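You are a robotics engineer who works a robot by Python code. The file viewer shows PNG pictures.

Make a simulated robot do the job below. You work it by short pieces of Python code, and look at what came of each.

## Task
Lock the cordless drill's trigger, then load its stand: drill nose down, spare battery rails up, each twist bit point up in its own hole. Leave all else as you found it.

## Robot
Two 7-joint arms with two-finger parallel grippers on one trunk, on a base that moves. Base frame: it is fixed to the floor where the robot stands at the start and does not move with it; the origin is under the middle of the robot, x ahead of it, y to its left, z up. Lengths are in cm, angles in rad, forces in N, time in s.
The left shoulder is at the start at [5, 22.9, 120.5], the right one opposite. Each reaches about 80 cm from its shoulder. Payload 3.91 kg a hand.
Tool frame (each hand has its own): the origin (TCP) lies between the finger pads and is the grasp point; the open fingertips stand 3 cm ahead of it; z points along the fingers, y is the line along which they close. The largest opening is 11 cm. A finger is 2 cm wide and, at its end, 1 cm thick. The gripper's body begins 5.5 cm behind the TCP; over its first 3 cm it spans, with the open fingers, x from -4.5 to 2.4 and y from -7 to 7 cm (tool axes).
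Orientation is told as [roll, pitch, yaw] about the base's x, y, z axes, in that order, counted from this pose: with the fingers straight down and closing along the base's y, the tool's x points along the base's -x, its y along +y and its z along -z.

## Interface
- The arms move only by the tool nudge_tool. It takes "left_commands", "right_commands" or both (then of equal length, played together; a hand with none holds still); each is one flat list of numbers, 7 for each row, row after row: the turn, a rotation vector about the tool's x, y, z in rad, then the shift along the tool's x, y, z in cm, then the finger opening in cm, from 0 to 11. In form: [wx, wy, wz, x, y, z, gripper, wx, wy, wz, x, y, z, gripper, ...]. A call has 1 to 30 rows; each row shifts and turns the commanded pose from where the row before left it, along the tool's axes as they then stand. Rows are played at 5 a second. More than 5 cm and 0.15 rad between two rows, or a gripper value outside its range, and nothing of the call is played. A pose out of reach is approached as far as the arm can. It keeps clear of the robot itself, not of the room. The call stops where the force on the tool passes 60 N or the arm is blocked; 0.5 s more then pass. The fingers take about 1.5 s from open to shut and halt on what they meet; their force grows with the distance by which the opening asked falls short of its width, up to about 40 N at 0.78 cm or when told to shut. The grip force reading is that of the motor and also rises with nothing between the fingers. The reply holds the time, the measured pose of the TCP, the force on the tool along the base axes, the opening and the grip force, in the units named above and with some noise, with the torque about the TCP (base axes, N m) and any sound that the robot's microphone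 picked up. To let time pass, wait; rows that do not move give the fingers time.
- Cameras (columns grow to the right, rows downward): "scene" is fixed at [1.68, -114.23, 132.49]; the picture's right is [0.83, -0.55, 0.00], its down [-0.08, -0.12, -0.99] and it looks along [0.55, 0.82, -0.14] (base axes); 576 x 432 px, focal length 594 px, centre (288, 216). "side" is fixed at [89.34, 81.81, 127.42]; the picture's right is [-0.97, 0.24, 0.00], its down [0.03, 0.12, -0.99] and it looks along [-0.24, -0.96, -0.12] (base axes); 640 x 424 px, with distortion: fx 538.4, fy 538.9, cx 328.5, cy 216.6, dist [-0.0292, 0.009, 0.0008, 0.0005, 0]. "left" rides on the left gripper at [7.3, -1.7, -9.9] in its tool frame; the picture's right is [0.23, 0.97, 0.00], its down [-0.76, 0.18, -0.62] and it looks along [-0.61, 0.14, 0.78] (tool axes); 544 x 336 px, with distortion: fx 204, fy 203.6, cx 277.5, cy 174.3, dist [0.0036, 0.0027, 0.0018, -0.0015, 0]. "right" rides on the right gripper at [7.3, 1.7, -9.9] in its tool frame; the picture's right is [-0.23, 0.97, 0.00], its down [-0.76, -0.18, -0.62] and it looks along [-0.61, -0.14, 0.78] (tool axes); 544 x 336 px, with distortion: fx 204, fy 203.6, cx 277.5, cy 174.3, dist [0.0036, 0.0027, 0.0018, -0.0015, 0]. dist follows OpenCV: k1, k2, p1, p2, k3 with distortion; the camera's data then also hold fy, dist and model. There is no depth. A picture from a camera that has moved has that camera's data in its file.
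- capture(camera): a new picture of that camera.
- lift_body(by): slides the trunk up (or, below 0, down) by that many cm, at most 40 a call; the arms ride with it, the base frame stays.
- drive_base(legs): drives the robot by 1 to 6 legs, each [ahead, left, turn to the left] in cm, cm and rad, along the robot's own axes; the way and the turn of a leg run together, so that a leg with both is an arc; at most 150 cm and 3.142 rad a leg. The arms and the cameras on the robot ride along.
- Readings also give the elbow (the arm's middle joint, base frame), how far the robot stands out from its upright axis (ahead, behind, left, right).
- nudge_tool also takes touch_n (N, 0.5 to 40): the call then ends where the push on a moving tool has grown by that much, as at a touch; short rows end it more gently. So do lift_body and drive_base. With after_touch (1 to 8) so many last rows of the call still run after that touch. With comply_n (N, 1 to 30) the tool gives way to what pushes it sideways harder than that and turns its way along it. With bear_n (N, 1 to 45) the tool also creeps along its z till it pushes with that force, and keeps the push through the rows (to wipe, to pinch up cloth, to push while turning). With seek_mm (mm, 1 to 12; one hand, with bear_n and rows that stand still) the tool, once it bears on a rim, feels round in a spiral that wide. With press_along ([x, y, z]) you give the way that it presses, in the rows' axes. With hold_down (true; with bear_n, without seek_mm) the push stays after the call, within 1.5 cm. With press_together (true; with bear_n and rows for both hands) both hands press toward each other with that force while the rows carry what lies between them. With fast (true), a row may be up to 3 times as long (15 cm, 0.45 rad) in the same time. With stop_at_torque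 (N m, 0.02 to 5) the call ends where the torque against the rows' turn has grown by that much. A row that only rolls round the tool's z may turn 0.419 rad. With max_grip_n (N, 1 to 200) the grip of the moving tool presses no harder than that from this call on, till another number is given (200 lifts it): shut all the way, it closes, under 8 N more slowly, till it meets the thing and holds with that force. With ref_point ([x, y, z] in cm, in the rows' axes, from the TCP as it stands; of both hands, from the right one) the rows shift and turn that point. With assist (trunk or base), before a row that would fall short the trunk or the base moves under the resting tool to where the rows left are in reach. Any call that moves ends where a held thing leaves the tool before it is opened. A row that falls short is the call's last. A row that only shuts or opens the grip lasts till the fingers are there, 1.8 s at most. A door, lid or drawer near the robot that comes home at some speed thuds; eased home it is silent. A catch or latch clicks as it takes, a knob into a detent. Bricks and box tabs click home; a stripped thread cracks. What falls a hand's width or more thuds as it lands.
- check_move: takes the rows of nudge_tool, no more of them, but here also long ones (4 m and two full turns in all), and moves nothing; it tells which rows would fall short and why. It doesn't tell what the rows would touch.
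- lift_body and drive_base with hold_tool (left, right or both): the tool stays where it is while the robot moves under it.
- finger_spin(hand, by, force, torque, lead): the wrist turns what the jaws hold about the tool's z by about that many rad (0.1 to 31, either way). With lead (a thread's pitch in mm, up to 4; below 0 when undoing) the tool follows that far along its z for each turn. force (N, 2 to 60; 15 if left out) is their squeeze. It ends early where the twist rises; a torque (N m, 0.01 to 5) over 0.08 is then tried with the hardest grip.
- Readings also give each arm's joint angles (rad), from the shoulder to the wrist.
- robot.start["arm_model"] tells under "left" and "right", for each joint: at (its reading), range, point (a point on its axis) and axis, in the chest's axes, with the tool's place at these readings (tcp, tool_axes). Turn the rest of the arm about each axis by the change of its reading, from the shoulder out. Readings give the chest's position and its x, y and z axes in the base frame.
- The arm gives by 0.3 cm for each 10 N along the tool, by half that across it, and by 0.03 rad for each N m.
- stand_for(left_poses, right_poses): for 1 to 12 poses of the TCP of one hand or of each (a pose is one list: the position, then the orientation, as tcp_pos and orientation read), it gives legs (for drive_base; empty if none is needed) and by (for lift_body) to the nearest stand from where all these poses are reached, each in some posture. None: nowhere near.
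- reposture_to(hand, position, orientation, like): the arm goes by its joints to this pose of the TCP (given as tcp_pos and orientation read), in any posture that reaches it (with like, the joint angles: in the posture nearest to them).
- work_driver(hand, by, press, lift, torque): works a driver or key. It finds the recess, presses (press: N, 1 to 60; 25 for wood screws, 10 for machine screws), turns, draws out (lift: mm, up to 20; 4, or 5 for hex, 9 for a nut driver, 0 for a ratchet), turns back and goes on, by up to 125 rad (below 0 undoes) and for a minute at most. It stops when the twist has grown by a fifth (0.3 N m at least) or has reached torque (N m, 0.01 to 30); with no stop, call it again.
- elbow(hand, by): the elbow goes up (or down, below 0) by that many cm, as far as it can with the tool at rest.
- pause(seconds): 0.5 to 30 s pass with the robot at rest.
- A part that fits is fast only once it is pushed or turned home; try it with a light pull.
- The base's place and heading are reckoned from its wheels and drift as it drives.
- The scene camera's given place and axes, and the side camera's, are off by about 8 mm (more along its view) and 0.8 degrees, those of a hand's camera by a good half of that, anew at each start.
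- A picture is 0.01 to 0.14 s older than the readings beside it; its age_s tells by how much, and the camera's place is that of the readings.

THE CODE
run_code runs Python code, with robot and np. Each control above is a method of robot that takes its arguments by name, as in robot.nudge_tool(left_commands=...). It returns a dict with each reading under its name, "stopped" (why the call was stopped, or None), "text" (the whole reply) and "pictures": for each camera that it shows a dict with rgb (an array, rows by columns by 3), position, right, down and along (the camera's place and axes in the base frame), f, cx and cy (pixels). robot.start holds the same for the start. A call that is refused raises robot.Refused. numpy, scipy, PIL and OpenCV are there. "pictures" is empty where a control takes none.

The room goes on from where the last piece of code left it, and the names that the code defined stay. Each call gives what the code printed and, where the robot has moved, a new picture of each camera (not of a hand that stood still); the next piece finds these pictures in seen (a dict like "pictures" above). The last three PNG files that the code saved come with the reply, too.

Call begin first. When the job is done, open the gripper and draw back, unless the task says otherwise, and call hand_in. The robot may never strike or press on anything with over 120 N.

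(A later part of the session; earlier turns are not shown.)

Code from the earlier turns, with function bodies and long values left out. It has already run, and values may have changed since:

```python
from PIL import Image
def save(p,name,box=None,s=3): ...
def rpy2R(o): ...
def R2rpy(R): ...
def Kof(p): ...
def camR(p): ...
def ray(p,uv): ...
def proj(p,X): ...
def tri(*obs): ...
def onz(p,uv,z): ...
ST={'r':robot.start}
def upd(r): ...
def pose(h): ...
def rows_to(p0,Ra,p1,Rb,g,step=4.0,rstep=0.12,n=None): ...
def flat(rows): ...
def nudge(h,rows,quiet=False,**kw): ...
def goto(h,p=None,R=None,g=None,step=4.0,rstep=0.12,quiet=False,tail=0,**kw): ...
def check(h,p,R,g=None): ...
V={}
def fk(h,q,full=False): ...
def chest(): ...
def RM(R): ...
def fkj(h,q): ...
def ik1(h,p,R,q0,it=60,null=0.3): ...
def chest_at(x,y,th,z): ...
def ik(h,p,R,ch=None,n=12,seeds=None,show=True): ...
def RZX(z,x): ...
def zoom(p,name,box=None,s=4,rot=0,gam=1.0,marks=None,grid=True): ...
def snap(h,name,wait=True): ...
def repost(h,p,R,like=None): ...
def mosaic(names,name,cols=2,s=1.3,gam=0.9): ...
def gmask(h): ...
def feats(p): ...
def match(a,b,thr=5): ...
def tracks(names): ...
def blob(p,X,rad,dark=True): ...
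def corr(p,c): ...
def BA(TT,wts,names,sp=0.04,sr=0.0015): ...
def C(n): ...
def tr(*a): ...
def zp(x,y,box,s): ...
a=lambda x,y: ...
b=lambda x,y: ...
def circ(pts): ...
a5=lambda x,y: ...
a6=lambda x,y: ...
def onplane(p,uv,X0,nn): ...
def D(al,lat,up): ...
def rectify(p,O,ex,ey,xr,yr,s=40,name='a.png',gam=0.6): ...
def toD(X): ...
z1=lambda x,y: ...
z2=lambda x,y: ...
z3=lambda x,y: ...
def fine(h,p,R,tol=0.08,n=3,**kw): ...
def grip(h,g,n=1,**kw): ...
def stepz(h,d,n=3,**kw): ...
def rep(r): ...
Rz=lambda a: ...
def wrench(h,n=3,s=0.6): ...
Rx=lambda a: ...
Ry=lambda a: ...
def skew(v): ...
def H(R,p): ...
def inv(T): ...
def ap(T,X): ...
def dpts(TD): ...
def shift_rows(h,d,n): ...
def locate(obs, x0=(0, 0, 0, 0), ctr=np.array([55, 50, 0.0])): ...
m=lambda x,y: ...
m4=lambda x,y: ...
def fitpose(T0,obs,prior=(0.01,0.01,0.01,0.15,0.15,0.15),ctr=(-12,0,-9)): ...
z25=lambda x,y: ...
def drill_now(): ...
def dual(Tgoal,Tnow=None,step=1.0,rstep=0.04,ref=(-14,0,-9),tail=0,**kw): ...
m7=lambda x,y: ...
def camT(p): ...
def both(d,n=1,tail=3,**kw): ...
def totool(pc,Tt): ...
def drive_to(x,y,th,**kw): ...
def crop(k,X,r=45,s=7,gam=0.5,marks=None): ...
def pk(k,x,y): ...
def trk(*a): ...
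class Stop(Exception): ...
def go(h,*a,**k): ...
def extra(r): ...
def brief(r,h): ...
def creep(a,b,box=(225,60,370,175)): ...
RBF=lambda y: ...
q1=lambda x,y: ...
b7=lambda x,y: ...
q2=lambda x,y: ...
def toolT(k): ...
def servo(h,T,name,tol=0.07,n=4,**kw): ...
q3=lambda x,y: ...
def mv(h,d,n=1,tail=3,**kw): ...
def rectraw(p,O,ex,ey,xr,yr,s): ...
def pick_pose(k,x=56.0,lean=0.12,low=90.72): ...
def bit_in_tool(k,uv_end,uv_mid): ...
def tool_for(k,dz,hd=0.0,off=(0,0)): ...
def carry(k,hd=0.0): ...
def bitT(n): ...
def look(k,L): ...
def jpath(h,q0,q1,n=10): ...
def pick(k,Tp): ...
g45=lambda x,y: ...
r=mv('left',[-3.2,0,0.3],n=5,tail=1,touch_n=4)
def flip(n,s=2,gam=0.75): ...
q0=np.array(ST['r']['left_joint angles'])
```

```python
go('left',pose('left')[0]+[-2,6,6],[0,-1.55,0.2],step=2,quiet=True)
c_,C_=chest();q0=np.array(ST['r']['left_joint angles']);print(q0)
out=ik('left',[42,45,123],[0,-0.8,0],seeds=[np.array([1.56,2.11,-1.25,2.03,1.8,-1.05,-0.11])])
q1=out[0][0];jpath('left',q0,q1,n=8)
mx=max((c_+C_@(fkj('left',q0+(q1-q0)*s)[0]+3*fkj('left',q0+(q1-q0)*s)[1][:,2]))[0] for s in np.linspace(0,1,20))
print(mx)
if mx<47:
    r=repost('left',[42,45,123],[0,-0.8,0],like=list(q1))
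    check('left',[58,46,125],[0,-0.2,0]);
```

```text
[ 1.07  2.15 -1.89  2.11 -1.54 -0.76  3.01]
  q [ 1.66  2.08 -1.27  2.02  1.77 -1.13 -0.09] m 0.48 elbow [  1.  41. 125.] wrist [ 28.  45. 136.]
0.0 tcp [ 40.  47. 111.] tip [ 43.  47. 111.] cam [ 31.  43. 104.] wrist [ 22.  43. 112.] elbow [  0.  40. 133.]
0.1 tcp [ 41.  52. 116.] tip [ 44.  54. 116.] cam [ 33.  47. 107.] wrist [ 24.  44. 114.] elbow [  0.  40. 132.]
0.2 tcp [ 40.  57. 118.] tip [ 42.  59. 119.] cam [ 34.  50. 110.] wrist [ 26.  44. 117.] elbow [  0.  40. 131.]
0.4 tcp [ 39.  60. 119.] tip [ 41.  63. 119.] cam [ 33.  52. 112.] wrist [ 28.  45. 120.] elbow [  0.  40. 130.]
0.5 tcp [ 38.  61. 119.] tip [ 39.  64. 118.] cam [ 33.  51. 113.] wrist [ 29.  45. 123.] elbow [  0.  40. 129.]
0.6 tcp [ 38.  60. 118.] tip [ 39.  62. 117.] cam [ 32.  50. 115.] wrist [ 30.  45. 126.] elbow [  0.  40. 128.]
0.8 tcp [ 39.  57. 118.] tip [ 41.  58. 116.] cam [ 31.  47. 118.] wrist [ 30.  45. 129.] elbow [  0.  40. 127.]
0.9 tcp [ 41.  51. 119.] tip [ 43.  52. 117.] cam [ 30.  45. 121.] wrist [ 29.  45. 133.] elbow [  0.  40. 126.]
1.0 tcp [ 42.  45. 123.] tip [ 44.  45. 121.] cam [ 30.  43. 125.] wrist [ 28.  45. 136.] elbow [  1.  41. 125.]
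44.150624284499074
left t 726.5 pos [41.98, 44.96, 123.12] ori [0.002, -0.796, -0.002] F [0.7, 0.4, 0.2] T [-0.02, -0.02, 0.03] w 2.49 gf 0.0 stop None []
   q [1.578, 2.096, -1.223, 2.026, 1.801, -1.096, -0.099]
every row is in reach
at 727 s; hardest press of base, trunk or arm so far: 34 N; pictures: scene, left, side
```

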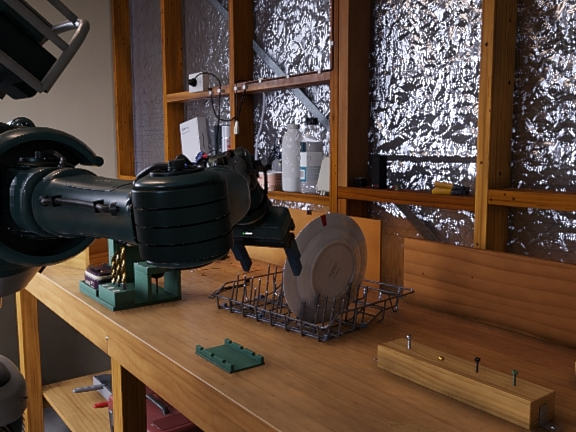

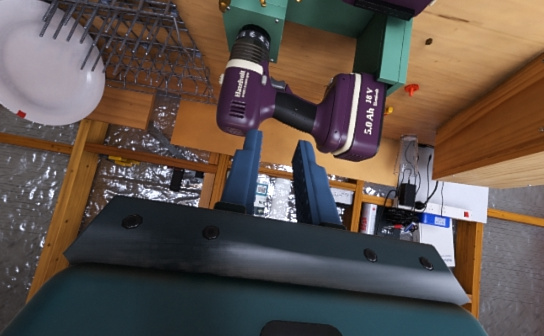

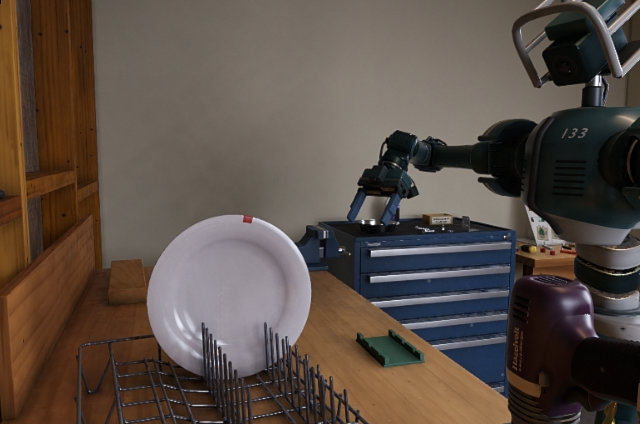

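```python
go('left',[46,48,120],[0,-0.25,0],g=7,step=2.5,quiet=True);snap('left','F2')
go('left',[50,48,126],[0,-0.25,0],step=2.5,quiet=True)
check('left',[60,49,125],[0,-0.15,0]);
go('left',[60,49,125],[0,-0.15,0],step=2.0,quiet=True,touch_n=4);snap('left','F3')
Image.fromarray(flip('F2')).save('a.png')
Image.fromarray(crop('F3',np.array([60,43,109.]),45,11,0.6)).save('b.png')
print(ST['r']['left_joint angles'])
```

```text
every row is in reach
[1.688, 0.974, -0.939, 0.817, 1.122, -1.979, -0.307]
at 735 s; hardest press of base, trunk or arm so far: 34 N; pictures: scene, left, side, a.png, b.png
```

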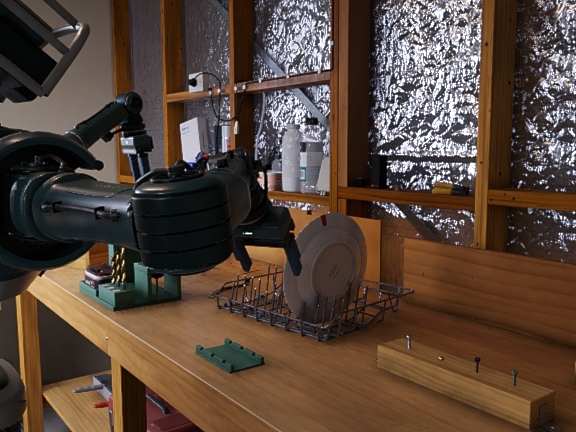

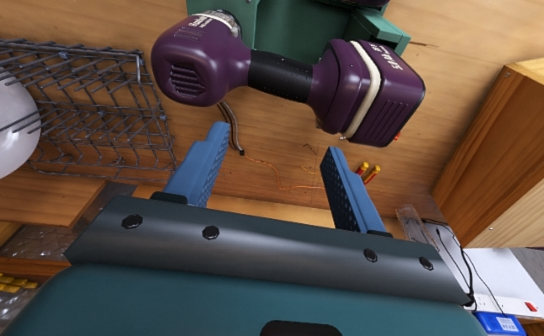

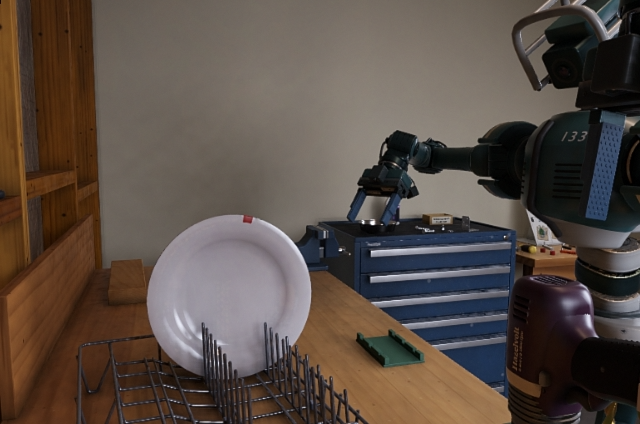

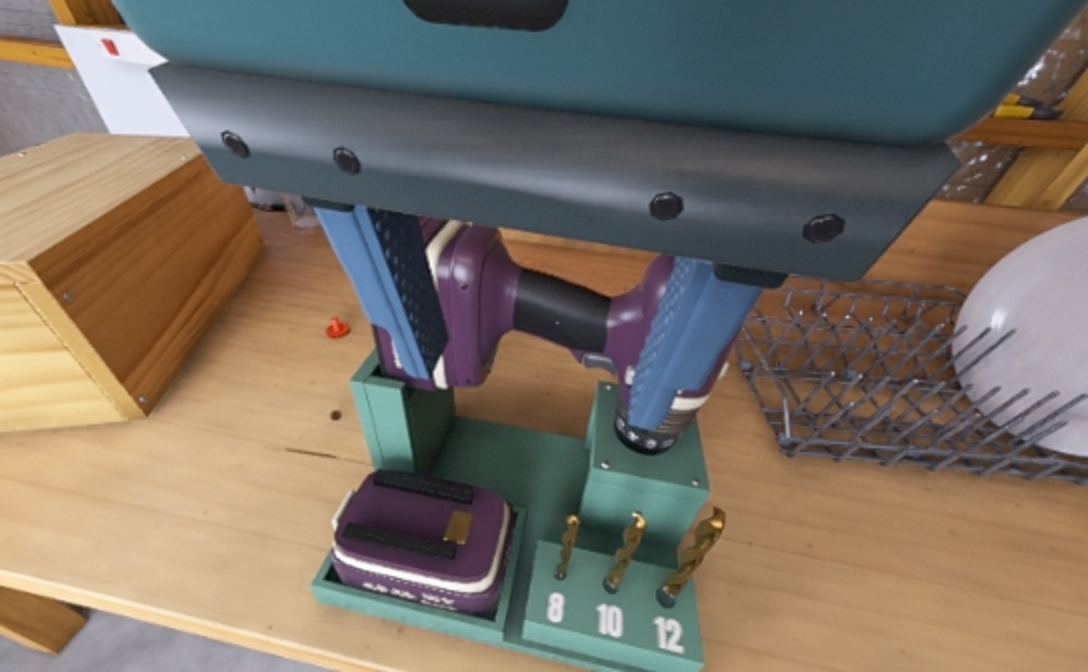

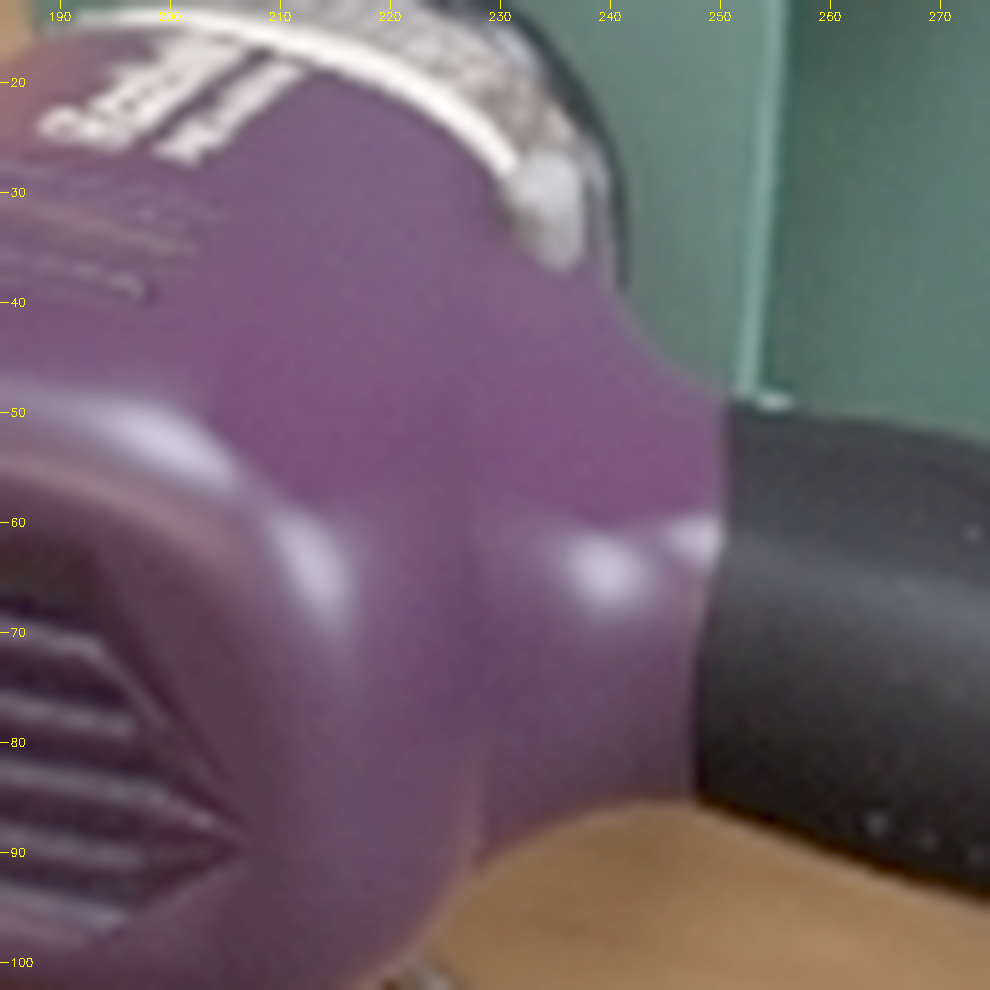

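```python
go('left',[48,48,126],[0,-0.3,0],step=2.5,quiet=True)
go('left',[38,46,120],[0,-0.45,0],g=8,step=2.5,quiet=True)
check('right',[38,-40,114],[0,-0.4,0.3]);
go('right',[38,-40,114],[0,-0.4,0.3],step=3,quiet=True)
r=upd(robot.pause(seconds=3));brief(r,'left');brief(r,'right')
snap('scene','sE');snap('side','dE');snap('left','F4')
s0=robot.start['pictures']
up=lambda a,s=1.5:np.array(Image.fromarray(a).resize((int(a.shape[1]*s),int(a.shape[0]*s)),Image.BICUBIC))
Image.fromarray(np.vstack([up(s0['scene']['rgb'][150:],2),up(V['sE']['rgb'][150:],2)])).save('a.png')
Image.fromarray(np.vstack([up(s0['side']['rgb'][150:],1.8),up(V['dE']['rgb'][150:],1.8)])).save('b.png')
Image.fromarray(flip('F4')).save('c.png')
```

```text
right hand would fall short: row 1, 2, 3 (row 1: joint 4 at its end (1 is at the shoulder); short by 1.0 cm and 0.017 rad; the last pose is in reach with the trunk moved by -10.0 cm; with assist the robot looks for a place from which the rows are in reach)
right t 739.1 pos [48.3, -34.41, 113.92] ori [0.016, -0.608, 0.506] F [-0.5, -0.2, -0.6] T [0.0, -0.02, -0.01] w 7.98 gf 0.1 stop None ['right hand out of reach, approached as far as the arm can: row 2 (row 2: joint 4 at its end (1 is at the shoulder); short by 0.8 cm and 0.017 rad)']
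Traceback (most recent call last):
  File "code128", line 5, in <module>
    go('right',[38,-40,114],[0,-0.4,0.3],step=3,quiet=True)
    ~~^^^^^^^^^^^^^^^^^^^^^^^^^^^^^^^^^^^^^^^^^^^^^^^^^^^^^
  File "code67", line 6, in go
    brief(r,h);raise Stop(r['stopped'] or 'short')
               ^^^^^^^^^^^^^^^^^^^^^^^^^^^^^^^^^^^
Stop: short
at 739 s; hardest press of base, trunk or arm so far: 34 N; pictures: scene, right, left, side
```

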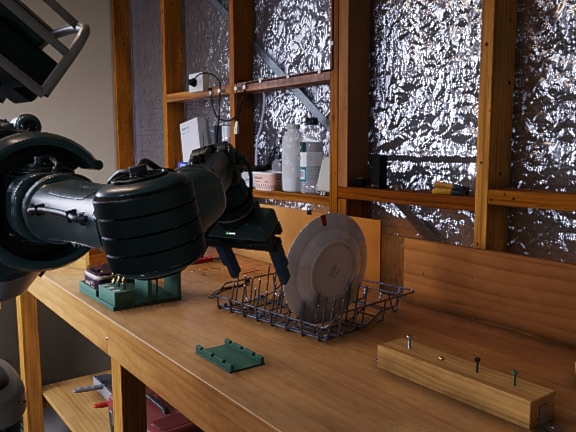

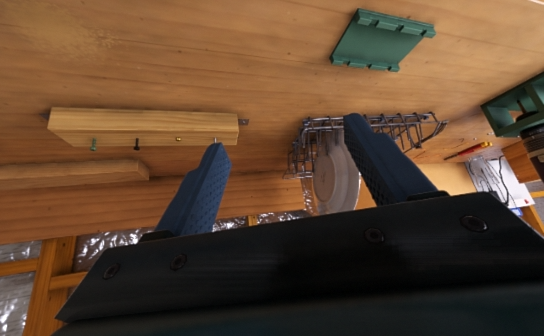

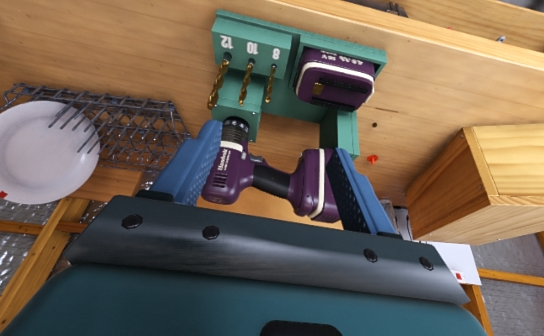

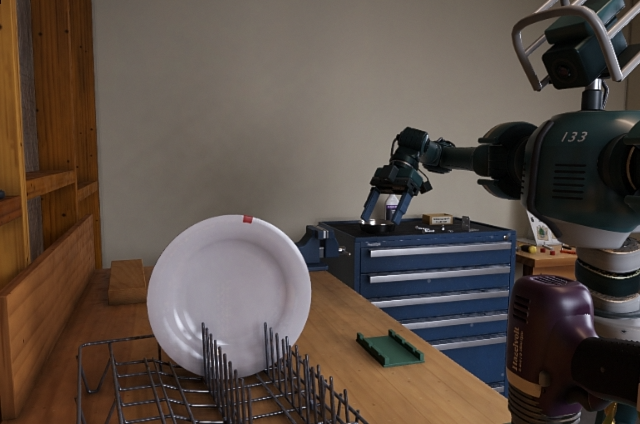

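```python
r=upd(robot.drive_base(legs=[[-10,0,0]]));print(r['stopped'],r['text'][:300])
r=upd(robot.pause(seconds=3));brief(r,'left');brief(r,'right')
snap('scene','sE');snap('side','dE');snap('left','F4')
s0=robot.start['pictures']
up=lambda a,s=1.5:np.array(Image.fromarray(a).resize((int(a.shape[1]*s),int(a.shape[0]*s)),Image.BICUBIC))
Image.fromarray(np.vstack([up(s0['scene']['rgb'][150:],2),up(V['sE']['rgb'][150:],2)])).save('a.png')
Image.fromarray(np.vstack([up(s0['side']['rgb'][150:],1.8),up(V['dE']['rgb'][150:],1.8)])).save('b.png')
zoom(V['F4'],'c.png',(190,10,400,230),4.5,gam=0.7)
```

```text
None t: 740.7
left_tcp_pos: [28.16, 45.49, 120.19]
left_orientation: [-0.003, -0.448, -0.003]
left_ft_force: [0.0, -0.5, 0.7]
left_torque: [-0.01, 0.02, -0.01]
left_grip_width: 8.03
left_gripper_force: 0.1
left_joint angles: [1.464, 2.047, -1.117, 1.948, 1.805, -1.438, -0.101]
left_elbow: [-7.69, 40.66, 
left t 743.7 pos [28.17, 45.5, 120.16] ori [-0.003, -0.448, -0.003] F [0.9, 0.0, -0.1] T [0.0, 0.03, -0.01] w 8.03 gf 0.1 stop None []
right t 743.7 pos [38.04, -34.79, 114.01] ori [0.017, -0.607, 0.503] F [-0.1, -0.2, 0.0] T [-0.01, 0.01, 0.01] w 7.98 gf 0.0 stop None []
at 744 s; hardest press of base, trunk or arm so far: 34 N; pictures: scene, right, left, side, a.png, b.png, c.png
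```

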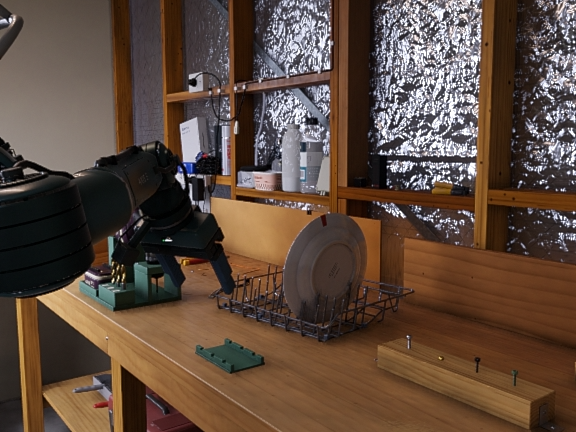

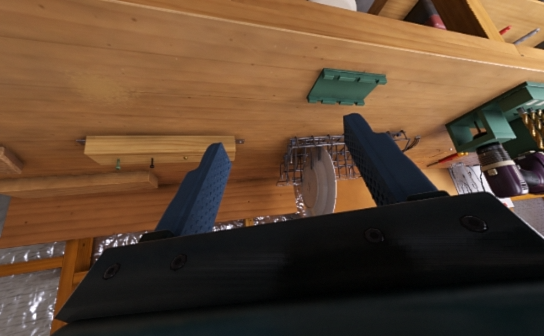

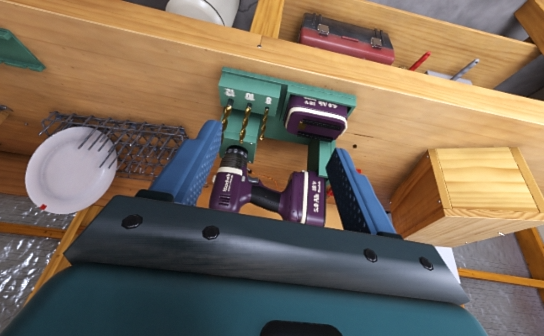

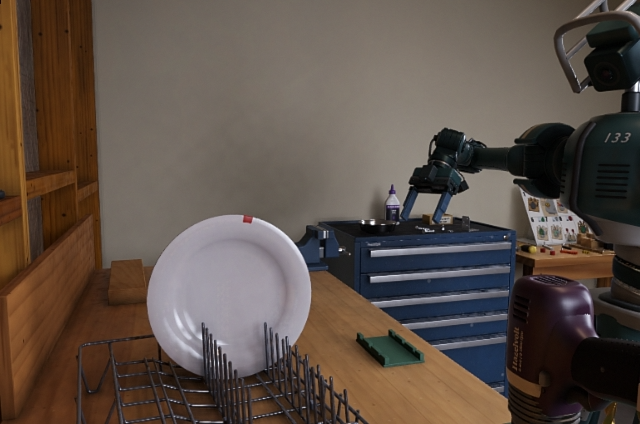

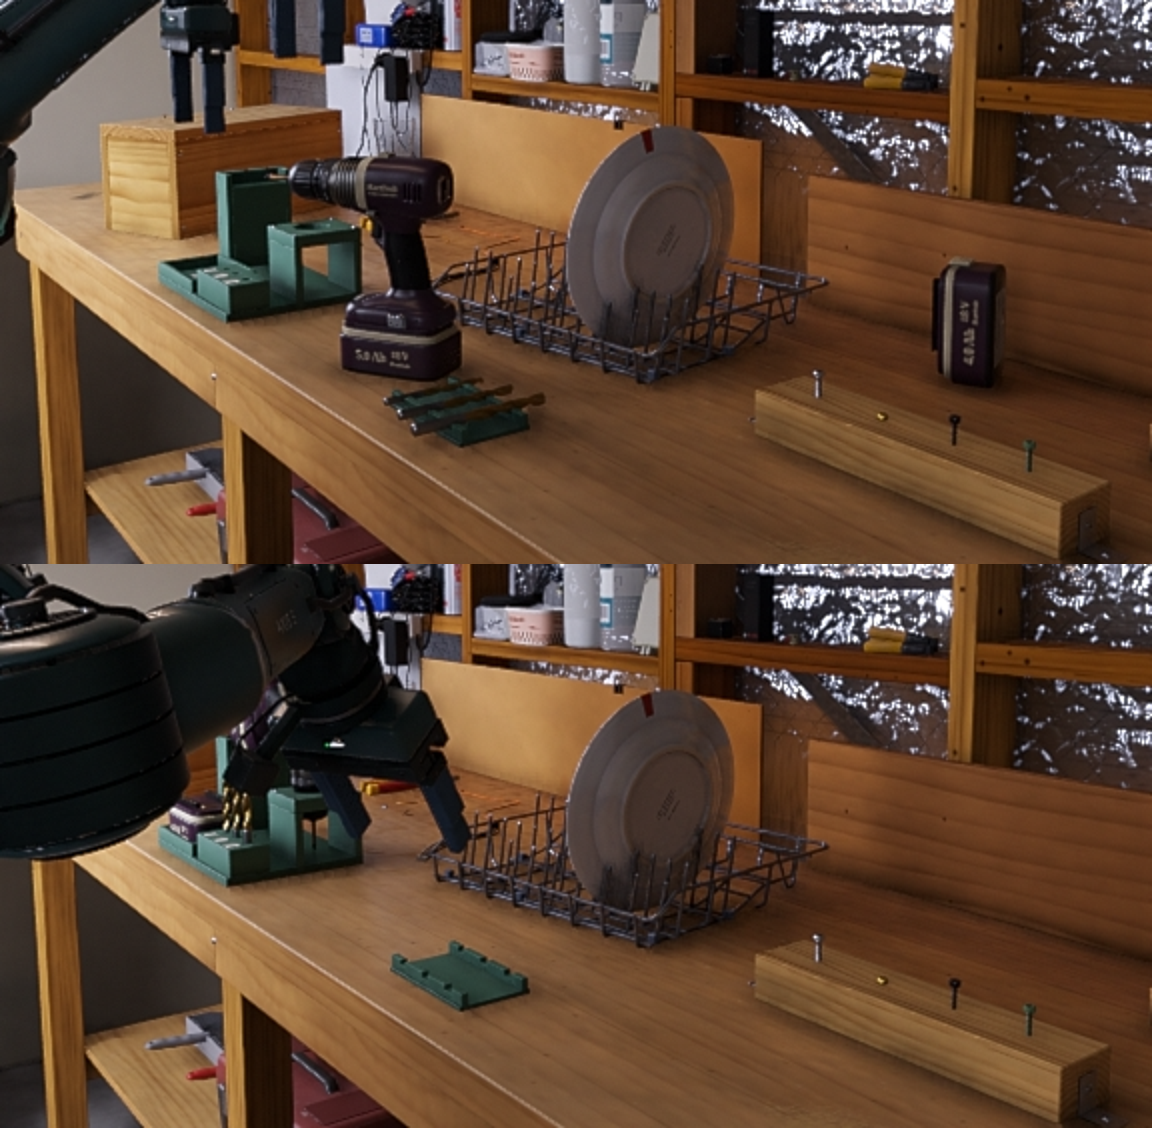

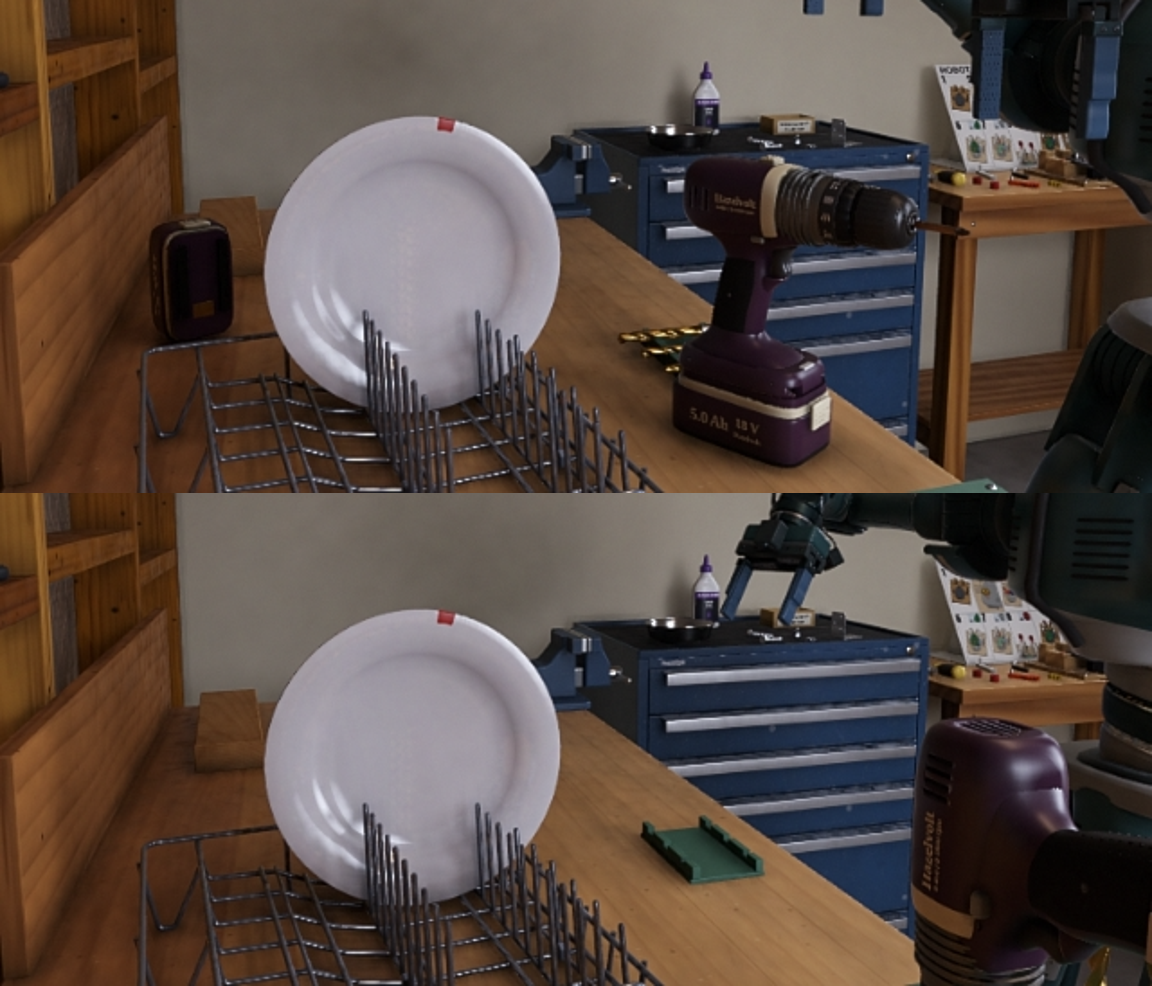

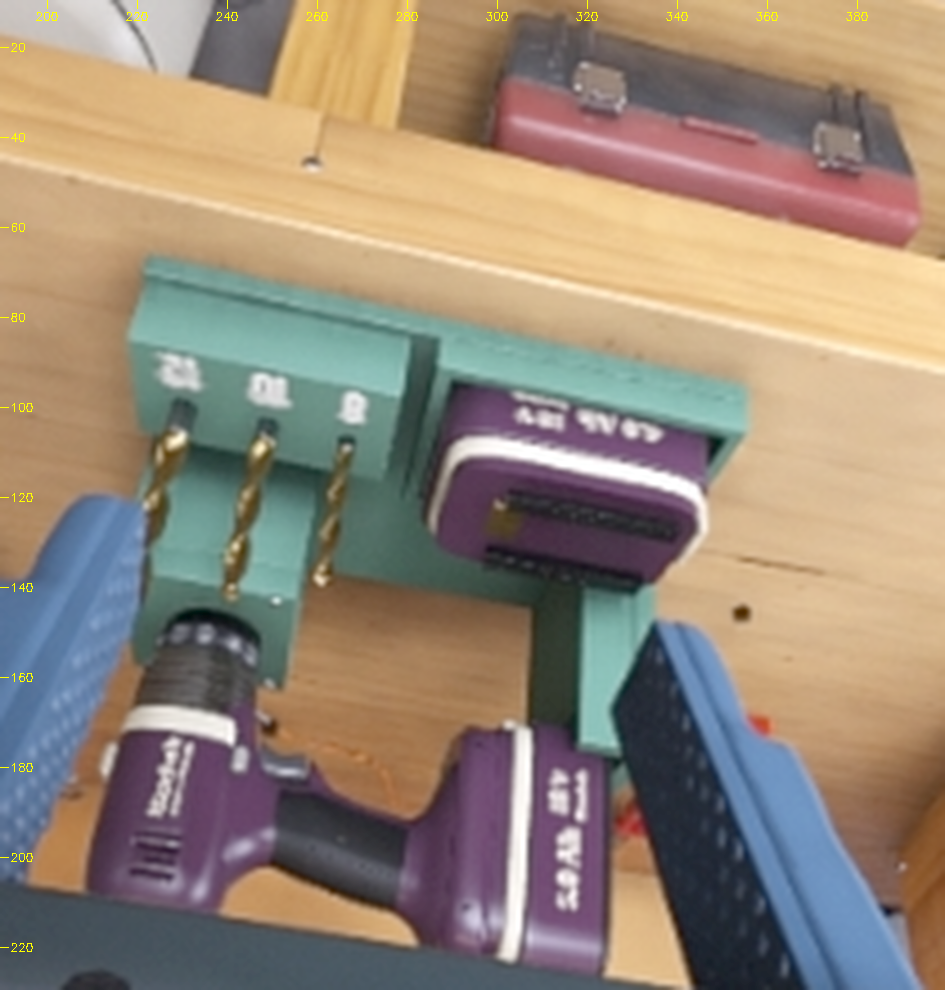

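Request:
hand_in()

```text
Handed in.
```

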